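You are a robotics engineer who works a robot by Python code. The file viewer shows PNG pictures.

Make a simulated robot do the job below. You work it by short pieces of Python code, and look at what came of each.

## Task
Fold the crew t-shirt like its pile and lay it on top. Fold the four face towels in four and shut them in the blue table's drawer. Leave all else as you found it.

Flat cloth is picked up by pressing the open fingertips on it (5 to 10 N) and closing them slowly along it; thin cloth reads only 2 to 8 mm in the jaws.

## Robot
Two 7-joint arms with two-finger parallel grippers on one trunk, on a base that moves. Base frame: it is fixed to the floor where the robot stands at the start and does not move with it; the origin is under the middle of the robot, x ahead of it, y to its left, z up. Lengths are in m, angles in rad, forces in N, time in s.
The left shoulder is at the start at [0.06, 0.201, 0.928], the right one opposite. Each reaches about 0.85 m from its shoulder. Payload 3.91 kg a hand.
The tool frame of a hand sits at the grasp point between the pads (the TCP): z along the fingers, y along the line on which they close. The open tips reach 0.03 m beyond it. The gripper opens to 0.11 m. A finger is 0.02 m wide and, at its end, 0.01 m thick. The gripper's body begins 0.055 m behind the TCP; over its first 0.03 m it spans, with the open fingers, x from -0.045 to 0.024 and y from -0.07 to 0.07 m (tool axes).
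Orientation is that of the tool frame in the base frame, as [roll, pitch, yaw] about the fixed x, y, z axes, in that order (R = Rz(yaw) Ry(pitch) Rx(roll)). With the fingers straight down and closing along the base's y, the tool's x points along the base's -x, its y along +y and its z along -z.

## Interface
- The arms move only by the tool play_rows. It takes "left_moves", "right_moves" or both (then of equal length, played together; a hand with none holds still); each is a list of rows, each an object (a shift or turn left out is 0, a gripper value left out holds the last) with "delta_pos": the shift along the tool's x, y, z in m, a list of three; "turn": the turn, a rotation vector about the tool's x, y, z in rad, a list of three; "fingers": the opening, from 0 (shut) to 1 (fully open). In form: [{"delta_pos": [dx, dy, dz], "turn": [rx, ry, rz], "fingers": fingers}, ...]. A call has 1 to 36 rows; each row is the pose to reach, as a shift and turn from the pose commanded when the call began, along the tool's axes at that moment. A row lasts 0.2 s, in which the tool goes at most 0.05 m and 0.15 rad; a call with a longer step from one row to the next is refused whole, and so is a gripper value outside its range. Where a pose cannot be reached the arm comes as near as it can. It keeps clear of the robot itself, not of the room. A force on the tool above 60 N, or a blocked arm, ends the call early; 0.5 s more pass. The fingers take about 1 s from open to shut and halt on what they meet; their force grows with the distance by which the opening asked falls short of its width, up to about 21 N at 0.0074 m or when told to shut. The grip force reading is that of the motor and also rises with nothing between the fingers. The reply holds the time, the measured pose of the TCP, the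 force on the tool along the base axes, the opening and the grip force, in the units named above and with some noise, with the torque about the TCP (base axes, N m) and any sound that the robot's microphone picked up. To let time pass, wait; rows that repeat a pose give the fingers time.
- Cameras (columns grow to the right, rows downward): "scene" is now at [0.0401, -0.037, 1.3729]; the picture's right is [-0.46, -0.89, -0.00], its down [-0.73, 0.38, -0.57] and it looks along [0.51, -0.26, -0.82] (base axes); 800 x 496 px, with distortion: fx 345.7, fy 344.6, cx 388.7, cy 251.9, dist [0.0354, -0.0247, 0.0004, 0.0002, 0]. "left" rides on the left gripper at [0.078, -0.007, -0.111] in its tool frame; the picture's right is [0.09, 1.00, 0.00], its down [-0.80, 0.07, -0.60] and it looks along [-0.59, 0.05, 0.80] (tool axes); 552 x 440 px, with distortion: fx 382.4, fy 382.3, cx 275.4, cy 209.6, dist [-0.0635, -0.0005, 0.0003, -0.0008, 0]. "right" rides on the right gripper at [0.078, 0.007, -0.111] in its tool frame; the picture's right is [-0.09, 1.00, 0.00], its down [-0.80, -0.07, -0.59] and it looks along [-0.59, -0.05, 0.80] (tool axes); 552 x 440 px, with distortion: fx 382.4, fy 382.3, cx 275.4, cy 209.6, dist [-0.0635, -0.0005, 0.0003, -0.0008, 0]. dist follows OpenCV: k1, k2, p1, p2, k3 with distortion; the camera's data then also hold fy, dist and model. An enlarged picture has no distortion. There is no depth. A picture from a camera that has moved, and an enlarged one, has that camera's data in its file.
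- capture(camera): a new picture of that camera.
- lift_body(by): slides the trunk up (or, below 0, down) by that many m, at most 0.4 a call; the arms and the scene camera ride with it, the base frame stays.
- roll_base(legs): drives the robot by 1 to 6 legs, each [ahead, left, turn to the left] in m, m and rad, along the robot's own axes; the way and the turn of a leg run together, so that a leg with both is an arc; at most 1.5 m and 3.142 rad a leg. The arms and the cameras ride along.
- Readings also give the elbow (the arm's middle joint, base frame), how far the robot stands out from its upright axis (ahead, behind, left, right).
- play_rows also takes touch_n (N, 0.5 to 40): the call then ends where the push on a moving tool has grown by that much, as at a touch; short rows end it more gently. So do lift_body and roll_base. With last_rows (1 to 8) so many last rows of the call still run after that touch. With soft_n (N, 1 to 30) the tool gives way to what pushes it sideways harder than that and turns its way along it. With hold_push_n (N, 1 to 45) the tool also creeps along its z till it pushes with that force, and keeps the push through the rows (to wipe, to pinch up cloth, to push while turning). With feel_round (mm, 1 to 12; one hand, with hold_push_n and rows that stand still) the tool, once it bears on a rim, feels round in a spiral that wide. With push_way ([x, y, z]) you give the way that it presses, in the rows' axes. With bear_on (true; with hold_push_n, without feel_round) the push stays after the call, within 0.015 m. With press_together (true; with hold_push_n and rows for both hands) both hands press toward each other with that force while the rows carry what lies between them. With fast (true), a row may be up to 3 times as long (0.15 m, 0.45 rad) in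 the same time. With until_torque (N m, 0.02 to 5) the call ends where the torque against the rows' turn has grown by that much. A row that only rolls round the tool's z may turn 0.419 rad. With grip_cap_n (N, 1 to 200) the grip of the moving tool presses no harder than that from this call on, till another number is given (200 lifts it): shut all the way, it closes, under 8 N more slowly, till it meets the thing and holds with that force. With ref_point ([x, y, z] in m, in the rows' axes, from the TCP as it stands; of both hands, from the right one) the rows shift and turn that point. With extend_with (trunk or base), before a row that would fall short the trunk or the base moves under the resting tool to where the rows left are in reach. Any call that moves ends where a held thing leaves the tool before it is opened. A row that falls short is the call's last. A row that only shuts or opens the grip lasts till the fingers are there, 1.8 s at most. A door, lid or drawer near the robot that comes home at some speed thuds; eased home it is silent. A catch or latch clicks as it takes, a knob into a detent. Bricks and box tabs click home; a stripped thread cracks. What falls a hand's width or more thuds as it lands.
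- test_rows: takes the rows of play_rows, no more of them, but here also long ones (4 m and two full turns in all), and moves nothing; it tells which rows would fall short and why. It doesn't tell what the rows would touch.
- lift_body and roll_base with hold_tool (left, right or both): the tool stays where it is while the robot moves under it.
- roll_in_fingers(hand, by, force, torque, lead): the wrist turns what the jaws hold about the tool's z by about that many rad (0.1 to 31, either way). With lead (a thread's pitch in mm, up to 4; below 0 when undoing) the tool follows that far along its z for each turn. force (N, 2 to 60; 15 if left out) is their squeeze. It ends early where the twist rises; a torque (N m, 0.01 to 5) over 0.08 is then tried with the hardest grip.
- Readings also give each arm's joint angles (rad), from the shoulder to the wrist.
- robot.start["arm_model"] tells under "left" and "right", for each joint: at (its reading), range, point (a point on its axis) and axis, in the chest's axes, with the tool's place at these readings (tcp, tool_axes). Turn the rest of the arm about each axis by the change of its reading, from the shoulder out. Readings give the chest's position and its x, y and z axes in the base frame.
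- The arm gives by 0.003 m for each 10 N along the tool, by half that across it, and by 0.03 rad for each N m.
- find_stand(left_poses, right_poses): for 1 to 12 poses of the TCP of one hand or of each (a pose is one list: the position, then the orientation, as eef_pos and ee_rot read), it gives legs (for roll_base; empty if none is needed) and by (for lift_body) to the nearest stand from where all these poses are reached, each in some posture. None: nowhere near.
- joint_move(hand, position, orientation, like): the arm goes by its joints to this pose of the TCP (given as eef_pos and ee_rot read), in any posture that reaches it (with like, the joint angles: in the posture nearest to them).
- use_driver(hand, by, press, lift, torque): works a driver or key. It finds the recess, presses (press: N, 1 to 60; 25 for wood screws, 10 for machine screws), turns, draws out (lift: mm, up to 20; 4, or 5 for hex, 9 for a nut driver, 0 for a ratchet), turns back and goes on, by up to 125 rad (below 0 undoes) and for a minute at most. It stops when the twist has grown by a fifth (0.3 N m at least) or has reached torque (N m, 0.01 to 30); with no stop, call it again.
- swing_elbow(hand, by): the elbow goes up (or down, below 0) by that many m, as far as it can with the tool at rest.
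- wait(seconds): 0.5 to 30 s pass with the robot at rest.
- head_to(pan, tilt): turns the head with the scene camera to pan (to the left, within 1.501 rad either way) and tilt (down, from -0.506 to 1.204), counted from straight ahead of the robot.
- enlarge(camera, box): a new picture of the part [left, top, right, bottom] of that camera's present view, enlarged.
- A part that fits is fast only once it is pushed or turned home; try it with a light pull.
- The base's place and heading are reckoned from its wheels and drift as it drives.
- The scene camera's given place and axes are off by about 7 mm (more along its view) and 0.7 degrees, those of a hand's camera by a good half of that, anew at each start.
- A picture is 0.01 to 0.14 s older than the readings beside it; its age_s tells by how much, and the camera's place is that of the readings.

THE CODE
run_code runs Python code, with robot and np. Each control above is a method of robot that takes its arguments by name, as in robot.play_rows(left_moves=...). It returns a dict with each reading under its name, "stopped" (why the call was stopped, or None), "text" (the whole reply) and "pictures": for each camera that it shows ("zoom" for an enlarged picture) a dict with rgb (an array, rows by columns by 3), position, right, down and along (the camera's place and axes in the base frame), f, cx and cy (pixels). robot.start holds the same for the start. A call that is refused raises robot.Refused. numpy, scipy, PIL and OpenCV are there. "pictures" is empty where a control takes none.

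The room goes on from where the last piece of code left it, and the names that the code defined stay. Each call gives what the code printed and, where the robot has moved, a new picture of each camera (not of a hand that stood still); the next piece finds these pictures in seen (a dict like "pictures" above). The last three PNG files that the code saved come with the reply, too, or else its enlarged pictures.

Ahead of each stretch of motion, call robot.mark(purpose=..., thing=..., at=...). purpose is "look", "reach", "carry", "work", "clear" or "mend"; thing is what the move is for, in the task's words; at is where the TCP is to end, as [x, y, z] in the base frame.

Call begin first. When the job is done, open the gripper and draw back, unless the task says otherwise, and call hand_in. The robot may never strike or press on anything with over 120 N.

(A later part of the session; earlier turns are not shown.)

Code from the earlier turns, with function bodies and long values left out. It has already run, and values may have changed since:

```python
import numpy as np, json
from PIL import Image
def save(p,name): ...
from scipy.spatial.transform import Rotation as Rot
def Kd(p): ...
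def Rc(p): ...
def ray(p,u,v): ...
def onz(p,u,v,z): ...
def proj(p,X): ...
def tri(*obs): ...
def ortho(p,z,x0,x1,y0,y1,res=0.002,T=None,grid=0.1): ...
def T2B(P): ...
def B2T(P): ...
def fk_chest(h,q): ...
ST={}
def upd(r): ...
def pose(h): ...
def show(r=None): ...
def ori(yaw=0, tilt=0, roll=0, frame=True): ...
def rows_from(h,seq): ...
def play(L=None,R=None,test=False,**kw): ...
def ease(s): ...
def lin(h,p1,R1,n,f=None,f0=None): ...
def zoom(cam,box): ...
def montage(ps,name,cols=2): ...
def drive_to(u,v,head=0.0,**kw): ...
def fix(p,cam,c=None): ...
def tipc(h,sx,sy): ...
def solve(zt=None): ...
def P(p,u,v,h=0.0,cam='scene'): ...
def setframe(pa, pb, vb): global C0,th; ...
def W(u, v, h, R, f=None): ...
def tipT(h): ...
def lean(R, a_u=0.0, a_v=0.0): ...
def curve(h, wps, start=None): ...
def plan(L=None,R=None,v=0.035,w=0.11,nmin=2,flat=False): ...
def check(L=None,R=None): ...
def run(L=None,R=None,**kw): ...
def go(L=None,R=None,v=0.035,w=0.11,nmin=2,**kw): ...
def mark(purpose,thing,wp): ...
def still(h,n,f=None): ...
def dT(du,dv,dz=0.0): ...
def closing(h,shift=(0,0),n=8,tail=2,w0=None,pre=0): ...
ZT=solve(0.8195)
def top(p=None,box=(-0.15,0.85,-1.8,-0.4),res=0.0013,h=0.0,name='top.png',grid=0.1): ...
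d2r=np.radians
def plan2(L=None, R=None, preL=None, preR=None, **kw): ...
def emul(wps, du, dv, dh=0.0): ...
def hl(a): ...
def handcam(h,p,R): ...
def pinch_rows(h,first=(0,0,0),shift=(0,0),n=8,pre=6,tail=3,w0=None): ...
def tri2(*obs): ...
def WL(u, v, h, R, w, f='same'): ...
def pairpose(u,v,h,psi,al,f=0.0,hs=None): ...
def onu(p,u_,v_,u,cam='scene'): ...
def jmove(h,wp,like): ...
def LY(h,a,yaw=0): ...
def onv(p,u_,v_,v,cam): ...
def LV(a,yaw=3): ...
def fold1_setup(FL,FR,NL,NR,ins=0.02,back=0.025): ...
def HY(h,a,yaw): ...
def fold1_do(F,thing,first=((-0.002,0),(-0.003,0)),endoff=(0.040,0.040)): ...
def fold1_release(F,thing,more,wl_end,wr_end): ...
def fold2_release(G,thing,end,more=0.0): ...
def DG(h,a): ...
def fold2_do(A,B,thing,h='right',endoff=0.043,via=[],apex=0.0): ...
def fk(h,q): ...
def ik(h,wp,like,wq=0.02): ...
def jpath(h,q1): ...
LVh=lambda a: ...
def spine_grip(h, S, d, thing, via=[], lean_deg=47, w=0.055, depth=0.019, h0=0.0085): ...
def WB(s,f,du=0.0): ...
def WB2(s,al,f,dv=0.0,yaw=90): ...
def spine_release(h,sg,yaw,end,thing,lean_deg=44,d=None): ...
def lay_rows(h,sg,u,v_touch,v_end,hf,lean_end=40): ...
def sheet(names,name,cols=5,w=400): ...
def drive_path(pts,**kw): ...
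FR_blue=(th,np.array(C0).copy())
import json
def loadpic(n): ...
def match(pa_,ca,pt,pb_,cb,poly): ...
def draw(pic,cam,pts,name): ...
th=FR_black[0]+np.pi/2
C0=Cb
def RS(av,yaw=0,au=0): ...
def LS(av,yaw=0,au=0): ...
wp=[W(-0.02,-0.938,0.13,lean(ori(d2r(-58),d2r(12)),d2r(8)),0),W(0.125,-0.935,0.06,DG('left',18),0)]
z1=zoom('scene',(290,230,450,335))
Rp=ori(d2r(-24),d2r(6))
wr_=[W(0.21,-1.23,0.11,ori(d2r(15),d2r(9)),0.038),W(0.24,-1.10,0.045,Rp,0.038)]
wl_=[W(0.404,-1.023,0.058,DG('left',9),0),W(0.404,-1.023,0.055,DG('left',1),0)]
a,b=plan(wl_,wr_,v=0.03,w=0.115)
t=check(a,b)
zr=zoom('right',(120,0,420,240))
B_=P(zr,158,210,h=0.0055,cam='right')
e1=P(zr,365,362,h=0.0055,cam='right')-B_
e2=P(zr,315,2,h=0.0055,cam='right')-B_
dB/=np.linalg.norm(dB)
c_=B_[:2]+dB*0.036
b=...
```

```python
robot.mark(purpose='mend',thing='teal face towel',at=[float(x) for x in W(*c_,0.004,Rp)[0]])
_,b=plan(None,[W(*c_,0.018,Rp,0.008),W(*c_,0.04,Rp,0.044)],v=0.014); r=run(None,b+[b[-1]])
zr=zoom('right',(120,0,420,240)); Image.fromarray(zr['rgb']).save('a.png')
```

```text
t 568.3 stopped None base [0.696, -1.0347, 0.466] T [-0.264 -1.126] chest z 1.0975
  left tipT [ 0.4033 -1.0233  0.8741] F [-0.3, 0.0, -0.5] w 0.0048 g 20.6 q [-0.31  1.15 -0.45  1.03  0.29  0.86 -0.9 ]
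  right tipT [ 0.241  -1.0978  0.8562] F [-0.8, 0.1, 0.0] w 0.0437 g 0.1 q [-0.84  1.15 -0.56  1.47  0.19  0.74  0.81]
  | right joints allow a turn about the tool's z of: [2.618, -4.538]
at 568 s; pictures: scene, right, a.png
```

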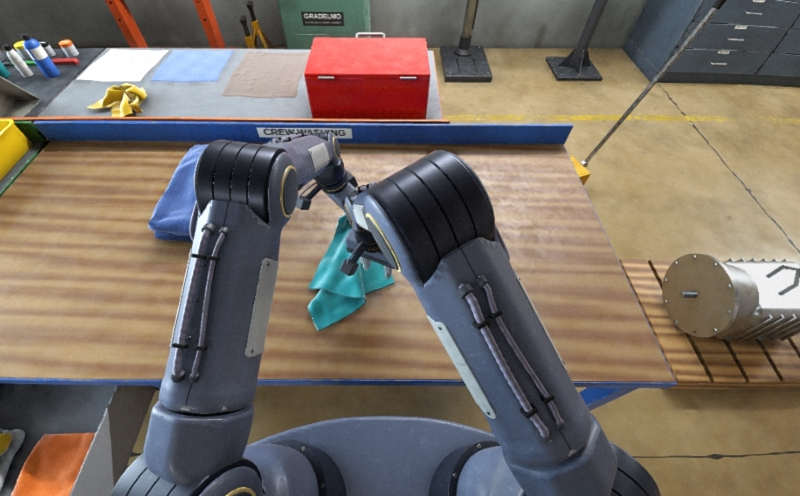

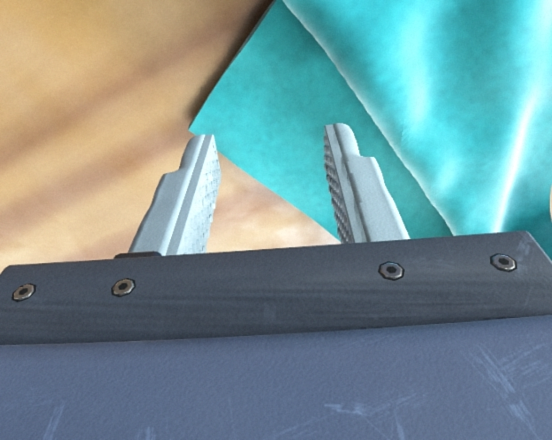

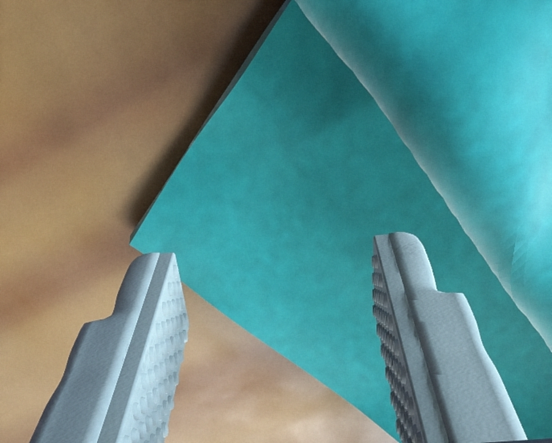

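```python
B_=P(zr,130,244,h=0.0065,cam='right'); e1=P(zr,395,440,h=0.006,cam='right')-B_; e2=P(zr,292,2,h=0.006,cam='right')-B_
dB=e1[:2]/np.linalg.norm(e1[:2])+e2[:2]/np.linalg.norm(e2[:2]); dB/=np.linalg.norm(dB); an=np.degrees(np.arctan2(dB[1],dB[0])); print(B_,an)
c_=B_[:2]+dB*0.037; print(c_); Rp=ori(d2r(an-90),d2r(15))
if np.linalg.norm(c_-[0.242,-1.096])<0.02:
    _,b=plan(None,[W(*c_,0.014,Rp,0.042)],v=0.014); r=run(None,b)
    r=run(None,pinch_rows('right',(0,0,-0.003),tuple(dB*0.012),n=10,pre=6),hold_push_n=7)
```

```text
[ 0.22868203 -1.13642457  0.8255783 ] 65.46747571524578
[ 0.24404479 -1.10276472]
t 569.3 stopped None base [0.696, -1.0347, 0.466] T [-0.264 -1.126] chest z 1.0976
  left tipT [ 0.4033 -1.0233  0.8741] F [-0.2, -0.2, -0.6] w 0.0048 g 20.8 q [-0.31  1.15 -0.45  1.02  0.29  0.86 -0.9 ]
  right tipT [ 0.2444 -1.1031  0.8331] F [-0.6, 0.2, 0.3] w 0.0437 g 0.1 q [-0.94  1.22 -0.64  1.56  0.17  0.54  0.9 ]
  | right joints allow a turn about the tool's z of: [2.094, -4.712]
t 573.2 stopped None base [0.696, -1.0347, 0.466] T [-0.264 -1.126] chest z 1.0976
  left tipT [ 0.4032 -1.0234  0.8742] F [-0.3, -0.2, -0.5] w 0.0048 g 20.8 q [-0.31  1.15 -0.45  1.02  0.29  0.86 -0.9 ]
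  right tipT [ 0.2516 -1.0935  0.8248] F [-0.9, -1.2, 7.1] w 0.0055 g 4.8 q [-0.93  1.26 -0.64  1.5   0.18  0.55  0.92]
  | right joints allow a turn about the tool's z of: [1.92, -4.712]
at 573 s; pictures: scene, right
```

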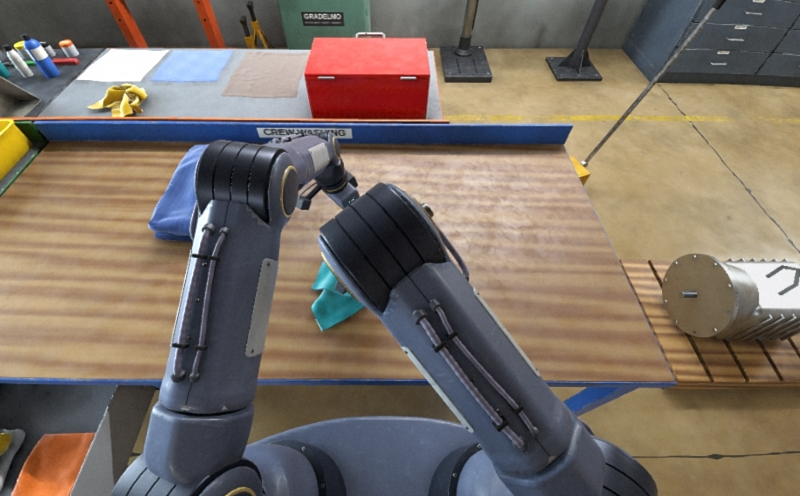

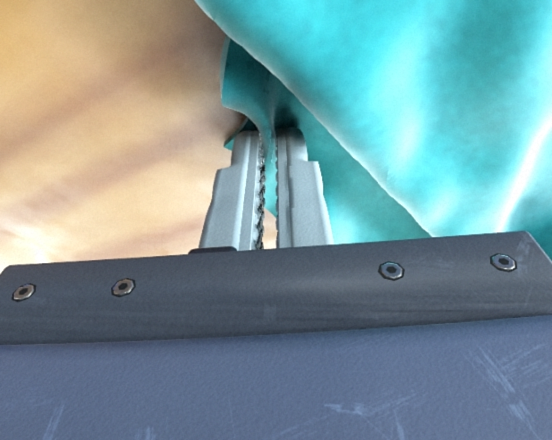

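```python
def campose(n,h):
    j=json.load(open('pics/%s_%s.json'%(n,h))); return j
# tool poses of the earlier lay-and-fold, from the hand cameras' places
def tool_from_cam(j,h):
    now=robot.capture(camera=h)['pictures'][h]; p,R=pose(h)
    Rc0=np.array([now['right'],now['down'],now['along']]).T; Rc1=np.array([j['right'],j['down'],j['along']]).T
    R1=Rc1@Rc0.T@R.as_matrix(); p1=np.array(j['position'])+Rc1@Rc0.T@(p-np.array(now['position'])); return p1,Rot.from_matrix(R1)
thn,C0n=th,C0; th,C0=FR_blue
for n in('286','290','294'):
    for h in('left','right'):
        try:
            p1,R1=tool_from_cam(campose(n,h),h); t_=B2T(p1+R1.apply([0,0,0.03]))[0]-[0,0,ZT]; zT=Rot.from_euler('z',-th).apply(R1.apply([0,0,1])); yT=Rot.from_euler('z',-th).apply(R1.apply([0,1,0]))
            print(n,h,np.round(t_,3),'z',np.round(zT,2),'y',np.round(yT,2))
        except Exception as e: print(n,h,e)
th,C0=thn,C0n
tl,tr=tipT('left'),tipT('right')
wl_=[];wr_=[]
for cu,cv,hh,dh,ang,sp,yr,al in[(0.32,-1.062,0.075,0.016,29,0.178,-18,1),(0.27,-1.085,0.17,0.005,52,0.19,10,3),(0.18,-1.115,0.265,0,80,0.205,40,6),(0.11,-1.125,0.30,0,90,0.214,50,6)]:
    d_=np.array([np.cos(d2r(ang)),np.sin(d2r(ang))])*sp/2
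    wl_.append(W(cu+d_[0],cv+d_[1],hh+dh,lean(ori(d2r(-48-(90-ang)*0.25*(hh>0.1)),d2r(14)),d2r(al)),0)); wr_.append(W(cu-d_[0],cv-d_[1],hh-dh,lean(ori(d2r(yr),d2r(14)),d2r(al)),0))
mark('work','teal face towel',wr_[-1])
a,b=plan(wl_,wr_,v=0.022,w=0.09); t=check(a,b)
print('spacing',np.round([np.linalg.norm((x[0]+x[1].apply([0,0,.03]))-(y[0]+y[1].apply([0,0,.03]))) for x,y in zip(a,b)],3))
if 'every row' in t['text']: r=run(a,b)
z1=zoom('scene',(270,180,510,330)); Image.fromarray(z1['rgb']).save('z.png')
```

```text
286 left [ 0.22  -0.208  0.3  ] z [-0.27 -0.17 -0.95] y [ 0.68  0.66 -0.31]
286 right [ 0.21  -0.424  0.3  ] z [-0.27  0.19 -0.95] y [-0.68  0.66  0.32]
290 left [ 0.374 -0.209  0.129] z [ 0.02 -0.18 -0.98] y [ 0.75  0.66 -0.11]
290 right [ 0.369 -0.428  0.129] z [ 0.02  0.18 -0.98] y [-0.74  0.66  0.11]
294 left [ 0.223 -0.206  0.028] z [ 0.44 -0.2  -0.87] y [0.73 0.65 0.22]
294 right [ 0.223 -0.423  0.028] z [ 0.45  0.17 -0.87] y [-0.72  0.65 -0.24]
TEST 21 every row is in reach
spacing [0.176 0.178 0.181 0.183 0.184 0.185 0.187 0.189 0.191 0.193 0.195 0.196
 0.198 0.2   0.202 0.205 0.209 0.211 0.213 0.214 0.214]
t 577.9 stopped None base [0.696, -1.0347, 0.466] T [-0.264 -1.126] chest z 1.0976
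  left tipT [ 0.1086 -1.0214  1.1186] F [3.5, -7.2, -0.9] w 0.0055 g 20.8 q [-1.09 -0.01 -0.59  2.   -0.31  1.   -0.25]
  right tipT [ 0.1101 -1.231   1.1169] F [-4.5, 7.7, -0.2] w 0.004 g 18.3 q [-0.9  -0.   -0.42  2.   -0.3   1.   -0.31]
  | left joints allow a turn about the tool's z of: [2.618, -3.142]
  | right joints allow a turn about the tool's z of: [3.316, -2.618]
at 578 s; pictures: scene, right, left, z.png
```

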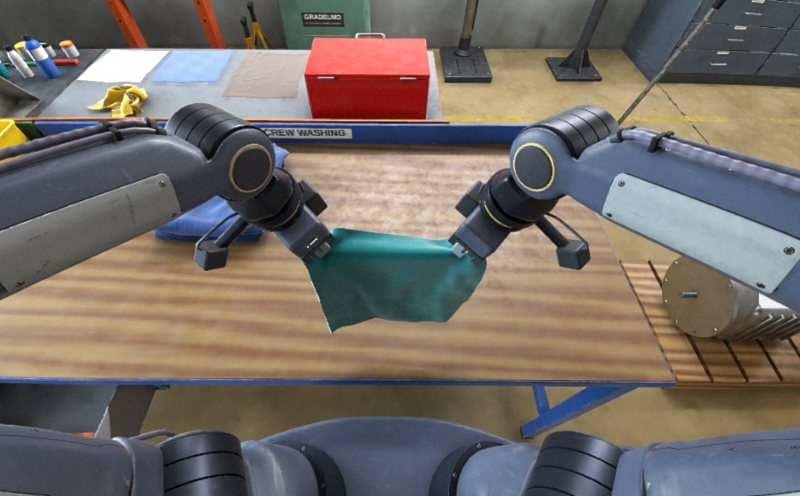

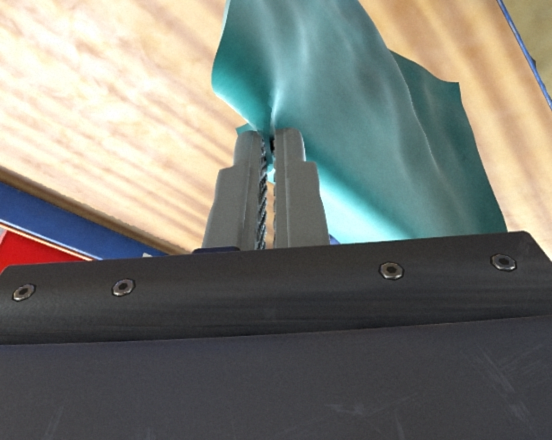

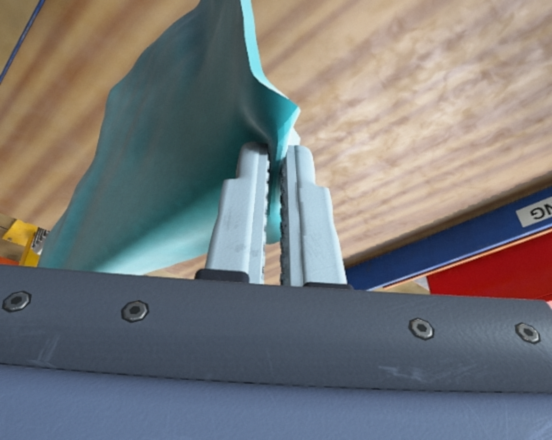

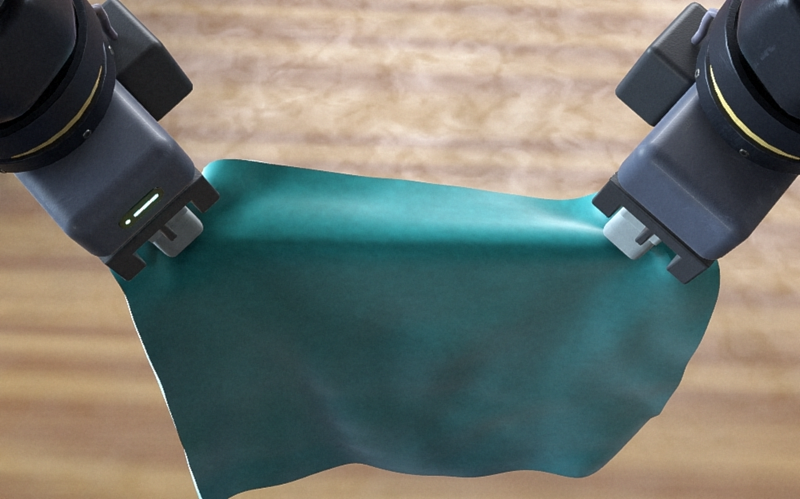

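```python
a,b=plan([W(0.105,-1.0245,0.283,DG('left',-4),0)],[W(0.105,-1.2265,0.288,DG('right',-4),0)],v=0.012,w=0.06); t=check(a,b)
if 'every row' in t['text']: r=run(a+[a[-1]]*2,b+[b[-1]]*2)
z1=zoom('scene',(280,215,510,360)); Image.fromarray(z1['rgb']).save('z.png')
```

```text
TEST 5 every row is in reach
t 580.8 stopped None base [0.696, -1.0347, 0.466] T [-0.264 -1.126] chest z 1.0976
  left tipT [ 0.1057 -1.0221  1.1021] F [1.1, -2.6, -0.3] w 0.005 g 20.4 q [-1.02  0.13 -0.62  1.91 -0.14  1.11 -0.39]
  right tipT [ 0.1052 -1.2286  1.1063] F [-1.6, 2.7, -0.1] w 0.0038 g 21.7 q [-0.84  0.11 -0.44  1.9  -0.16  1.13 -0.42]
  | left joints allow a turn about the tool's z of: [2.618, -4.538]
  | right joints allow a turn about the tool's z of: [3.491, -2.618]
at 581 s; pictures: scene, right, left, z.png
```

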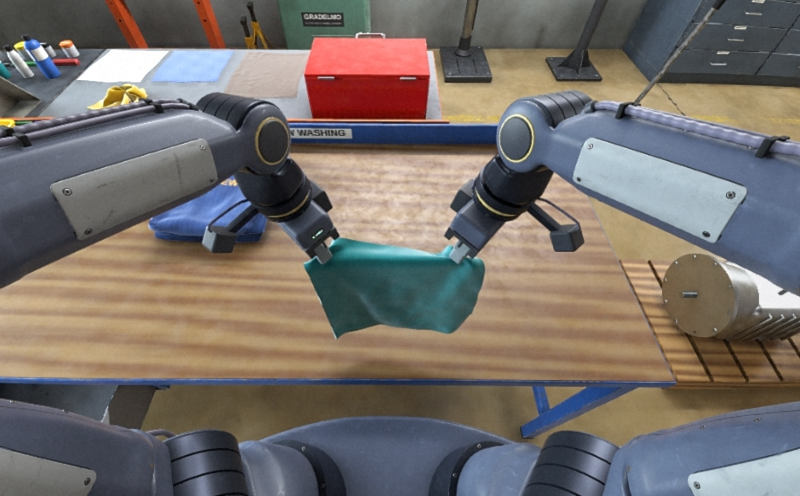

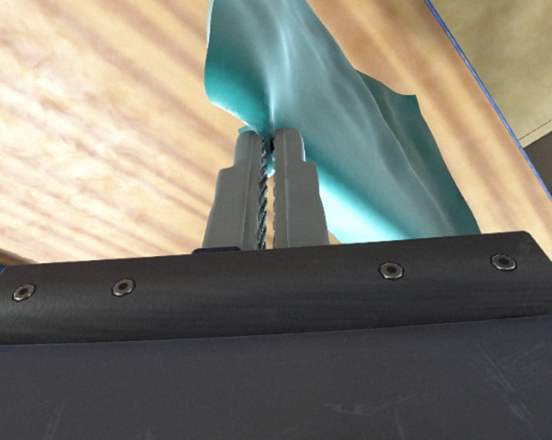

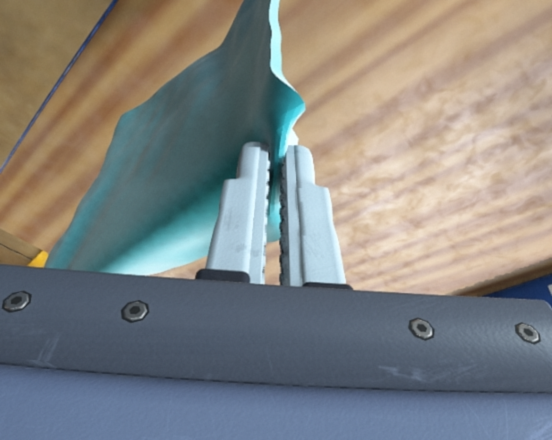

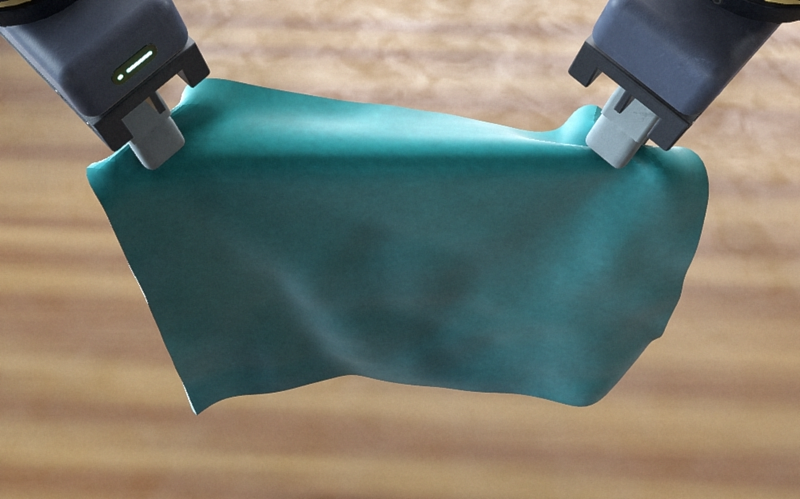

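```python
pr=seen['right']; pl_=seen['left']
print('left corner',tri2((z1,'scene',195,413),(pr,'right',417,95)))
print('kink',tri2((z1,'scene',350,376),(pl_,'left',222,45)),tri2((z1,'scene',350,376),(pr,'right',357,70)))
print('bend',tri2((z1,'scene',590,405),(pl_,'left',122,113)))
for hh in(0.02,0.03,0.04): print(hh,np.round(P(z1,663,337,h=hh),3),np.round(P(z1,590,405,h=hh),3))
print('top edge',np.round(P(z1,215,79,h=0.285),3),np.round(P(z1,400,107,h=0.285),3),np.round(P(z1,540,131,h=0.285),3),np.round(P(z1,88,168,h=0.283),3),np.round(P(z1,705,160,h=0.285),3))
```

```text
left corner (array([ 0.0684, -1.0196,  0.0553]), [0.0046, 0.0046])
kink (array([ 0.1004, -1.1073,  0.0482]), [0.0002, 0.0002]) (array([ 0.0897, -1.1073,  0.0742]), [0.0013, 0.0013])
bend (array([ 0.0788, -1.2482,  0.0519]), [0.0027, 0.0027])
0.02 [ 0.142 -1.307  0.839] [ 0.095 -1.255  0.839]
0.03 [ 0.137 -1.304  0.849] [ 0.091 -1.254  0.849]
0.04 [ 0.132 -1.302  0.859] [ 0.087 -1.252  0.859]
top edge [ 0.14  -1.048  1.104] [ 0.124 -1.134  1.104] [ 0.111 -1.196  1.104] [ 0.091 -0.996  1.102] [ 0.096 -1.268  1.104]
at 581 s; pictures: none, as the robot has not moved
```

```python
vL,vR=-1.026,-1.224
def pair(u,h,al,du=0.0,dh=0.0): return W(u+du/2,vL,h+dh/2,DG('left',al),0),W(u-du/2,vR,h-dh/2,DG('right',al),0)
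pts=[pair(0.21,0.285,2,0,-0.01),pair(0.315,0.268,6,0,-0.016),pair(0.295,0.228,10,0.003,-0.016),pair(0.225,0.182,12,0.008,-0.014),pair(0.14,0.118,10,0.008,-0.014)]
mark('work','teal face towel',pair(0.265,0.016,0)[1])
a,b=plan([x[0] for x in pts],[x[1] for x in pts],v=0.018,w=0.08); t=check(a,b)
if 'every row' in t['text']: r=run(a,b)
z1=zoom('scene',(270,200,520,356)); Image.fromarray(z1['rgb']).save('z.png')
Image.fromarray(ortho(fix(z1,'scene'),ZT+0.005,0.08,0.42,-1.35,-0.92,0.0005,T=T2B,grid=0.05)).save('o1.png')
```

```text
TEST 28 every row is in reach
t 588.2 stopped None base [0.696, -1.0347, 0.466] T [-0.264 -1.126] chest z 1.0977
  left tipT [ 0.1444 -1.0245  0.9293] F [0.5, -0.9, -0.6] w 0.0048 g 21.3 q [-0.75  0.5  -0.57  2.25  0.14  0.18 -0.77]
  right tipT [ 0.136  -1.2244  0.9445] F [-1.2, 1.3, 0.0] w 0.0036 g 21.0 q [-0.76  0.42 -0.55  2.27 -0.08  0.22 -0.58]
  | left joints allow a turn about the tool's z of: [3.491, -4.887]
  | right joints allow a turn about the tool's z of: [4.887, -3.316]
at 588 s; pictures: scene, right, left, z.png, o1.png
```

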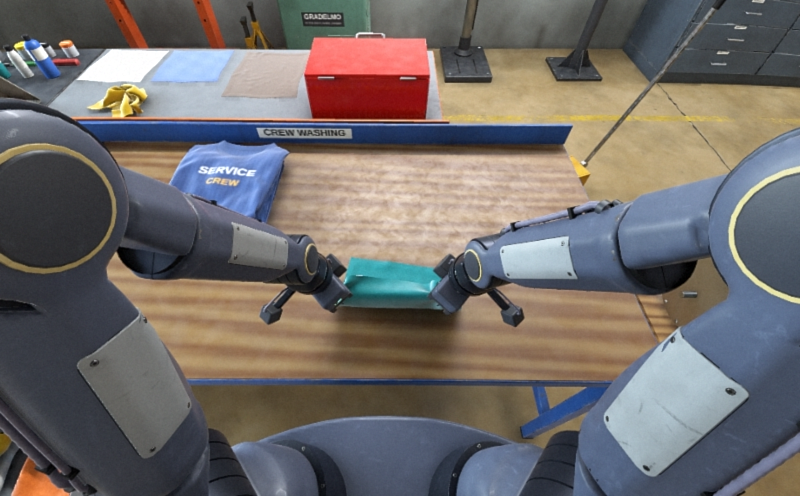

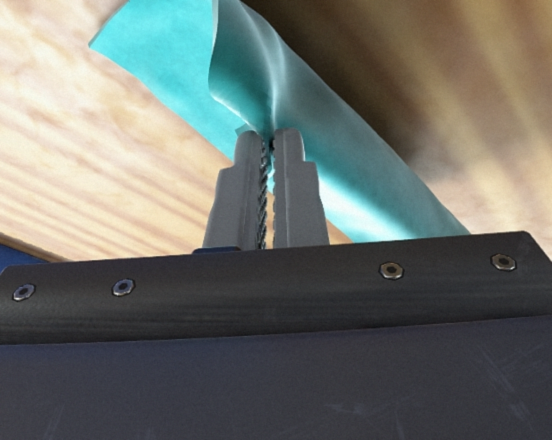

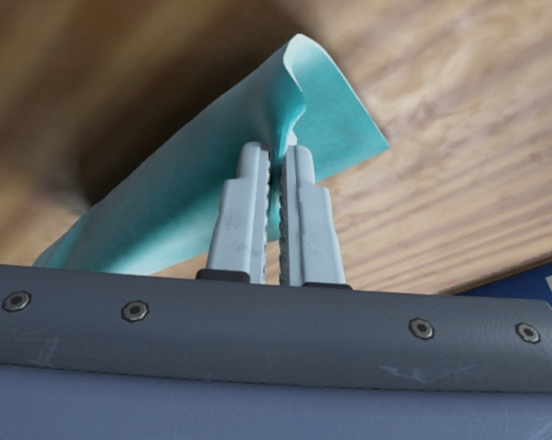

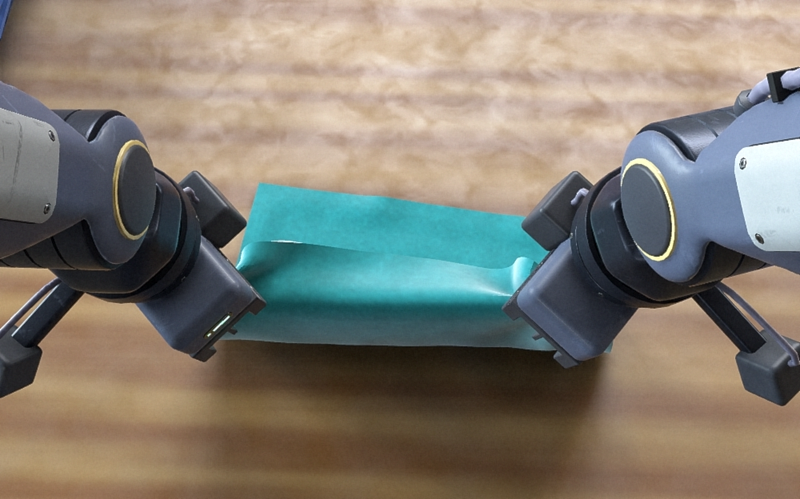

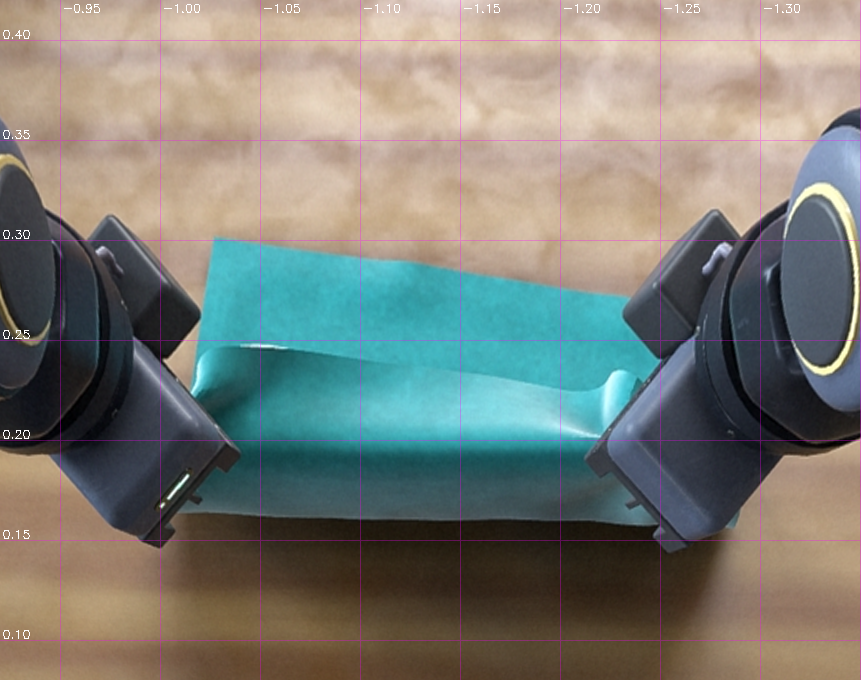

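```python
FLc=P(z1,259,183,h=0.0055)[:2]; FLc2=P(seen['left'],389,147,h=0.0055,cam='left')[:2]; FRc=P(seen['right'],88,46,h=0.0055,cam='right')[:2]
print(FLc,FLc2,FRc,np.linalg.norm(FLc2-FRc))
FLc=(FLc+FLc2)/2; s_=(FLc-FRc)/np.linalg.norm(FLc-FRc); e_=np.array([s_[1],-s_[0]]); yw=np.degrees(np.arctan2(e_[1],e_[0])); print(yw)
mid=(FLc+FRc)/2; gL=mid+s_*0.109-e_*0.037; gR=mid-s_*0.091-e_*0.024; print(gL,gR)
tl,tr=tipT('left'),tipT('right')
def DGy(h,a,y): return Rot.from_euler('z',d2r(y))*DG(h,a)
wl_=[];wr_=[]
for s,hl,hr,al in[(0.22,0.098,0.110,7),(0.62,0.07,0.078,2),(0.9,0.038,0.041,-3),(1,0.0165,0.0165,-4)]:
    wl_.append(W(*(tl[:2]+(gL-tl[:2])*s),hl,DGy('left',al,yw*s),0)); wr_.append(W(*(tr[:2]+(gR-tr[:2])*s),hr,DGy('right',al,yw*s),0))
mark('work','teal face towel',wr_[-1])
a,b=plan(wl_,wr_,v=0.016,w=0.08); t=check(a,b)
if 'every row' in t['text']: r=run(a,b)
z1=zoom('scene',(290,215,500,346)); Image.fromarray(z1['rgb']).save('z.png')
```

```text
[ 0.30054788 -1.02721253] [ 0.29994389 -1.02705813] [ 0.2650691  -1.29851278] 0.273685736603828
-7.385673818216558
[ 0.25997616 -1.04997213] [ 0.24715878 -1.24998392]
TEST 12 every row is in reach
t 591.1 stopped None base [0.696, -1.0347, 0.466] T [-0.264 -1.126] chest z 1.0973
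  left tipT [ 0.26   -1.0501  0.8355] F [-0.1, -1.0, 0.1] w 0.0048 g 21.0 q [-0.38  0.97 -0.34  1.6   0.21  0.56 -0.95]
  right tipT [ 0.247  -1.2508  0.8352] F [-1.0, 0.5, 0.7] w 0.0036 g 20.5 q [-0.27  0.88 -0.3   1.72  0.1   0.47 -0.76]
  | left joints allow a turn about the tool's z of: [2.967, -4.538]
  | right joints allow a turn about the tool's z of: [4.538, -3.142]
at 591 s; pictures: scene, right, left, z.png
```

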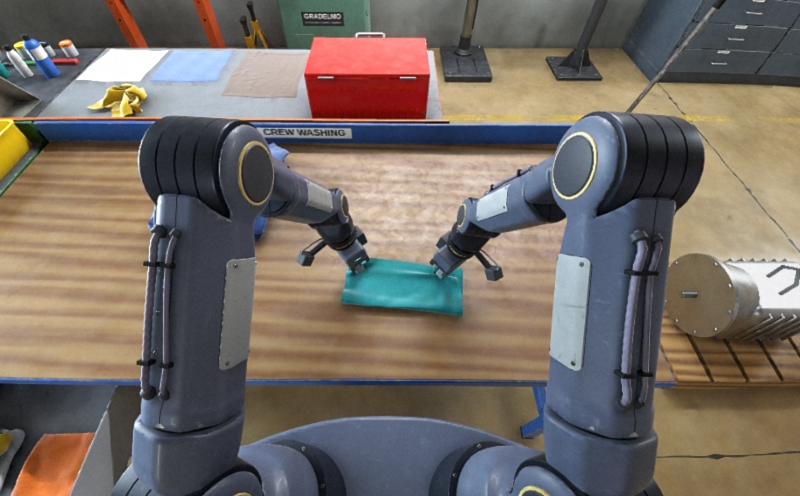

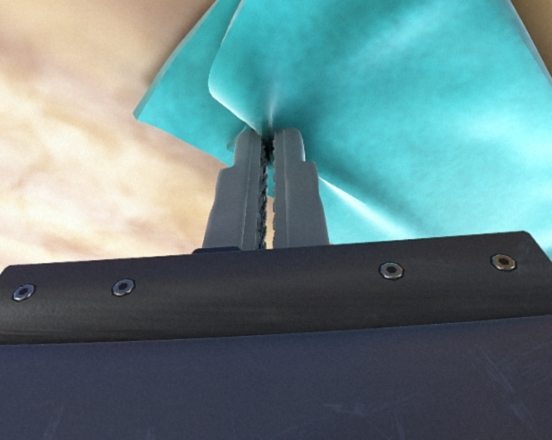

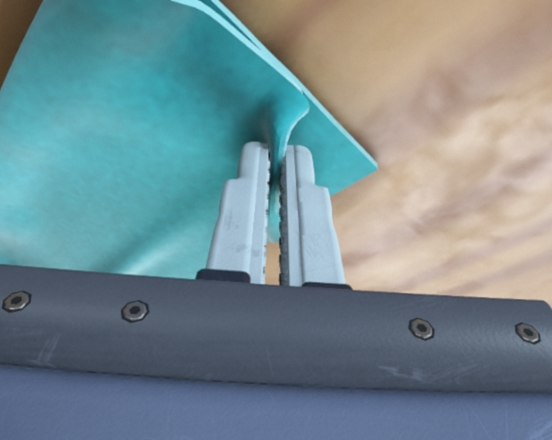

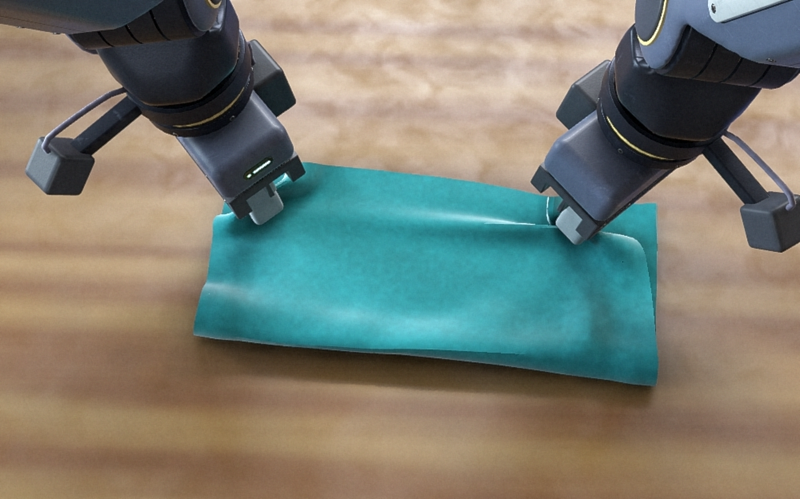

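```python
z2=zoom('right',(120,30,380,238)); z3=zoom('left',(170,50,420,250)); z4=zoom('scene',(410,250,480,294)); z5=zoom('scene',(335,245,405,289))
montage([z2,z3,z4,z5],'m1.png',2)
```

```text
at 591 s; pictures: m1.png
```

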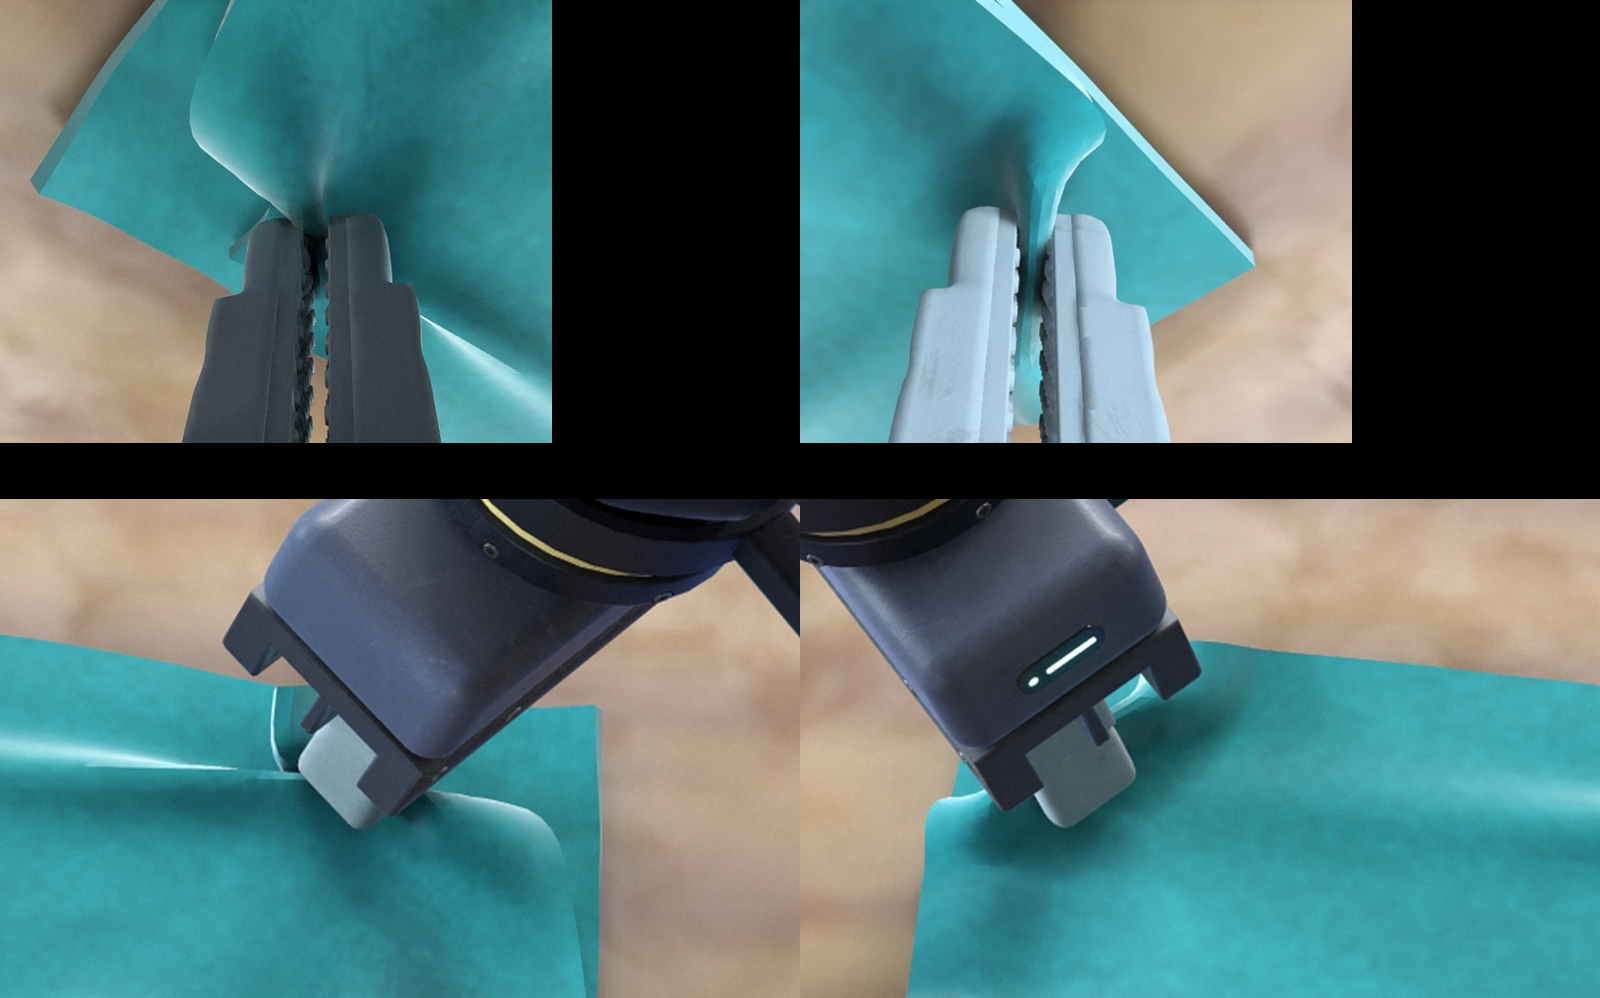

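```python
tl,tr=tipT('left'),tipT('right')
oL=(e_+s_)/np.sqrt(2); oR=(e_-s_)/np.sqrt(2)
preL=[W(*(tl[:2]+oL*0.004*i),0.0165+0.0008*i,DGy('left',-4,yw),0.005+0.008*i) for i in(1,2,3,4,5)]
preR=[W(*(tr[:2]+oR*0.0045*i),0.0165+0.0008*i,DGy('right',-4,yw),0.005+0.009*i) for i in(1,2,3,4,5)]
preL+=[preL[-1]]; preR+=[preR[-1]]
wl_=[W(*(tl[:2]+oL*0.022),0.06,DGy('left',-2,yw+4),0.046),W(0.235,-0.87,0.15,LV(-25,-12),0.055)]
wr_=[W(*(tr[:2]+oR*0.024),0.06,DGy('right',-2,yw-6),0.05),W(0.255,-1.26,0.14,lean(LV(8,yw+12),d2r(4)),0.05)]
mark('clear','teal face towel',wr_[-1])
a,b=plan2(wl_,wr_,preL,preR,v=0.028,w=0.11); t=check(a,b)
if 'every row' in t['text']: r=run(a,b)
z1=zoom('scene',(310,230,490,342)); Image.fromarray(z1['rgb']).save('z.png')
Image.fromarray(ortho(fix(z1,'scene'),ZT+0.009,0.08,0.38,-1.35,-0.95,0.0005,T=T2B,grid=0.05)).save('o1.png')
```

```text
TEST 17 every row is in reach
t 595.6 stopped None base [0.696, -1.0347, 0.466] T [-0.264 -1.126] chest z 1.098
  left tipT [ 0.2358 -0.871   0.9696] F [0.2, -0.1, -0.1] w 0.0531 g 0.0 q [-0.1   0.67 -0.52  1.43  0.37  1.24 -0.68]
  right tipT [ 0.2557 -1.2597  0.9591] F [-0.6, 0.1, -0.1] w 0.05 g 0.0 q [-0.53  0.72 -0.58  1.6   0.2   0.88 -0.14]
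  | left joints allow a turn about the tool's z of: [3.316, -4.189]
  | right joints allow a turn about the tool's z of: [3.665, -3.665]
at 596 s; pictures: scene, right, left, z.png, o1.png
```

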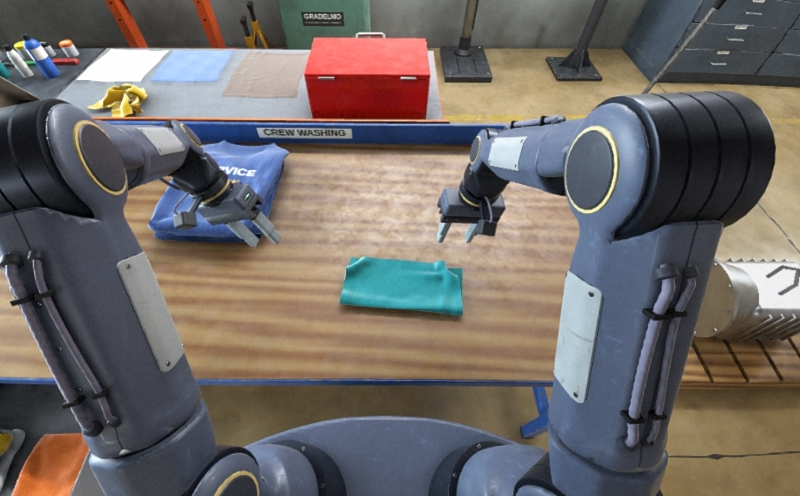

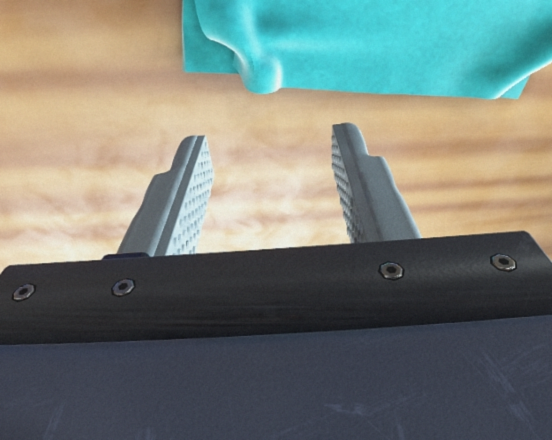

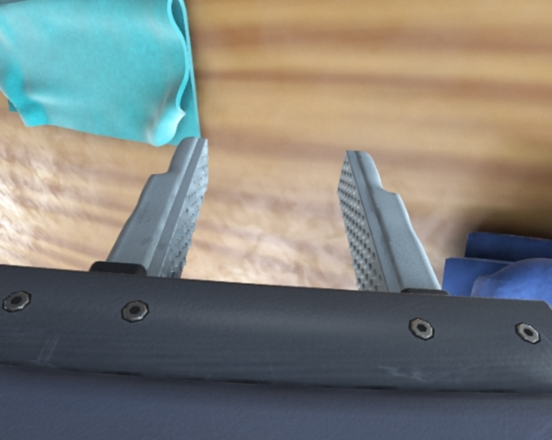

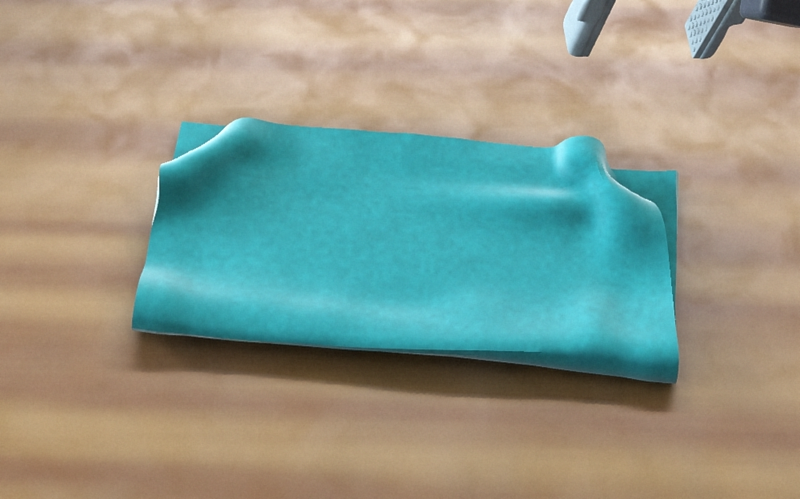

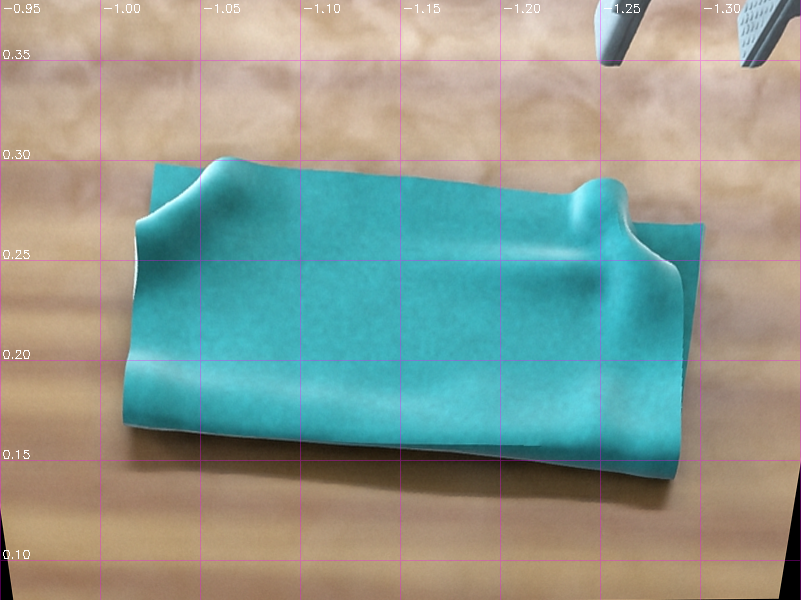

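```python
A2=np.array([0.230,-1.0195]); B2=np.array([0.205,-1.295]); d2=(B2-A2)/np.linalg.norm(B2-A2); sg=-1
yaw2=float(np.degrees(np.arctan2(-d2[0]*sg,d2[1]*sg))); print(yaw2)
LVh=lambda a: lean(LV(a*sg,yaw2),d2r(6))
p0=A2+d2*0.036
wp=[W(0.235,-1.12,0.10,LVh(-2),0.05),W(*p0,0.045,LVh(0),0.05),W(*p0,0.017,LVh(0),0.05)]
wl_=[W(0.225,-0.85,0.15,LV(-28,-10),0.055),W(0.22,-0.835,0.15,LV(-31,-8),0.055),W(0.22,-0.83,0.15,LV(-32,-7),0.055)]
mark('reach','teal face towel',wp[-1])
a,b=plan(wl_,wp,v=0.028,w=0.115); t=check(a,b)
if 'every row' in t['text']:
    r=run(a,b)
    mark('work','teal face towel',W(*(B2-d2*0.053),0.028,LVh(0)))
    r=run(None,pinch_rows('right',(0,0,-0.003),tuple(d2*0.018),n=10,pre=6),hold_push_n=8)
```

```text
-5.185053064337389
TEST 11 every row is in reach
t 598.3 stopped None base [0.696, -1.0347, 0.466] T [-0.264 -1.126] chest z 1.0981
  left tipT [ 0.22   -0.8293  0.9687] F [0.1, 0.0, -0.3] w 0.0531 g 0.0 q [ 0.05  0.66 -0.52  1.42  0.48  1.33 -0.79]
  right tipT [ 0.2271 -1.0543  0.837 ] F [-0.6, 0.2, 0.0] w 0.05 g 0.0 q [-0.9   1.22 -0.57  1.45  0.32  0.69  0.47]
  | left joints allow a turn about the tool's z of: [2.443, -4.189]
  | right joints allow a turn about the tool's z of: [2.967, -4.363]
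t 602.3 stopped None base [0.696, -1.0347, 0.466] T [-0.264 -1.126] chest z 1.0981
  left tipT [ 0.2198 -0.8293  0.9687] F [0.2, 0.0, -0.2] w 0.0531 g 0.1 q [ 0.05  0.66 -0.52  1.42  0.48  1.33 -0.78]
  right tipT [ 0.227  -1.0714  0.8259] F [-1.8, 1.0, 8.6] w 0.0111 g 21.1 q [-0.87  1.22 -0.56  1.49  0.31  0.63  0.44]
  | right joints allow a turn about the tool's z of: [2.967, -4.363]
at 602 s; pictures: scene, right, left
```

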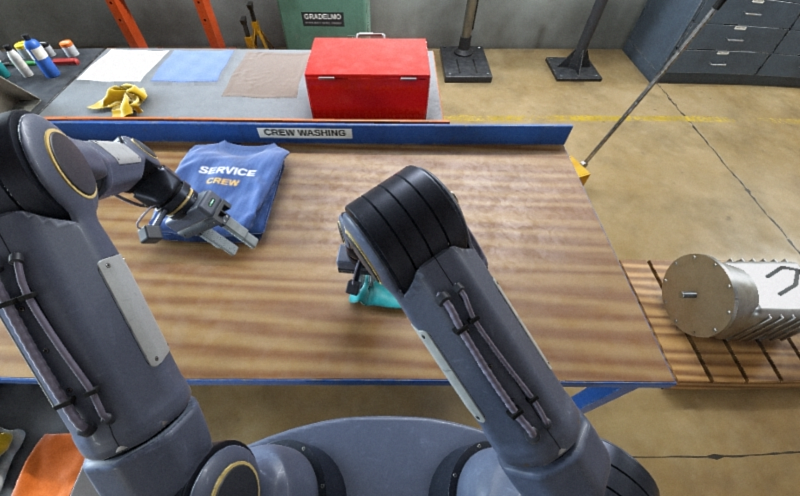

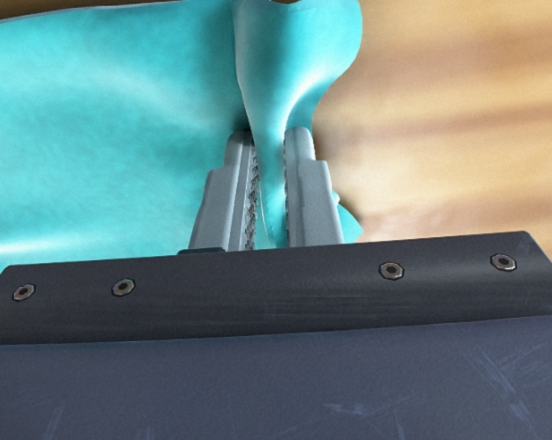

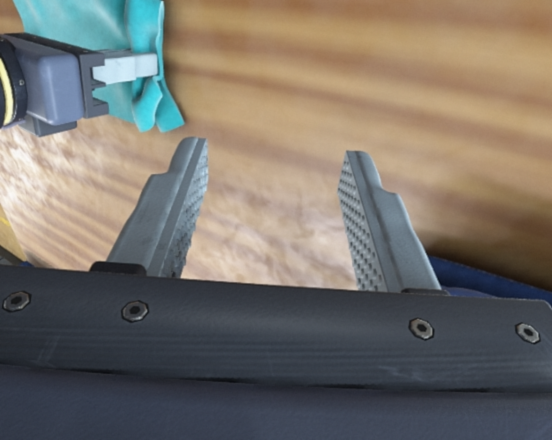

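```python
p0=tipT('right')[:2]; p1=B2-d2*0.051
wp=[W(*(p0+(p1-p0)*s),hh,LVh(al),0) for s,hh,al in((0.07,0.032,-4),(0.31,0.072,-15),(0.61,0.078,-27),(0.86,0.05,-36),(1,0.029,-38))]
a,b=plan(None,wp,v=0.02); t=check(a,b)
if 'every row' in t['text']:
    r=run(None,b[:5])
    if ST['right_width']>0.007: r=run(None,b[5:])
G=dict(d=d2,LV=LVh,h='right',one=lambda x:(None,x))
z1=zoom('scene',(350,230,510,330)); z2=zoom('left',(0,0,200,160)); montage([z1,z2],'m1.png',2)
```

```text
TEST 13 every row is in reach
t 604.5 stopped None base [0.696, -1.0347, 0.466] T [-0.264 -1.126] chest z 1.098
  left tipT [ 0.22   -0.8293  0.9687] F [0.1, -0.2, 0.0] w 0.0531 g 0.1 q [ 0.05  0.66 -0.52  1.42  0.48  1.33 -0.79]
  right tipT [ 0.2214 -1.1276  0.8881] F [-0.4, 0.1, 0.1] w 0.0105 g 21.6 q [-0.61  0.86 -0.39  1.75  0.35  0.5   0.11]
  | right joints allow a turn about the tool's z of: [3.491, -4.189]
t 607.0 stopped None base [0.696, -1.0347, 0.466] T [-0.264 -1.126] chest z 1.098
  left tipT [ 0.2199 -0.8301  0.9688] F [0.1, -0.3, -0.2] w 0.0531 g 0.0 q [ 0.05  0.66 -0.52  1.42  0.48  1.33 -0.79]
  right tipT [ 0.2092 -1.2451  0.8473] F [-0.6, 0.5, 0.3] w 0.0105 g 21.1 q [ 0.32  0.8   0.13  1.86  0.56  0.48 -0.7 ]
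  | right joints allow a turn about the tool's z of: [4.189, -3.665]
at 607 s; pictures: scene, right, m1.png
```

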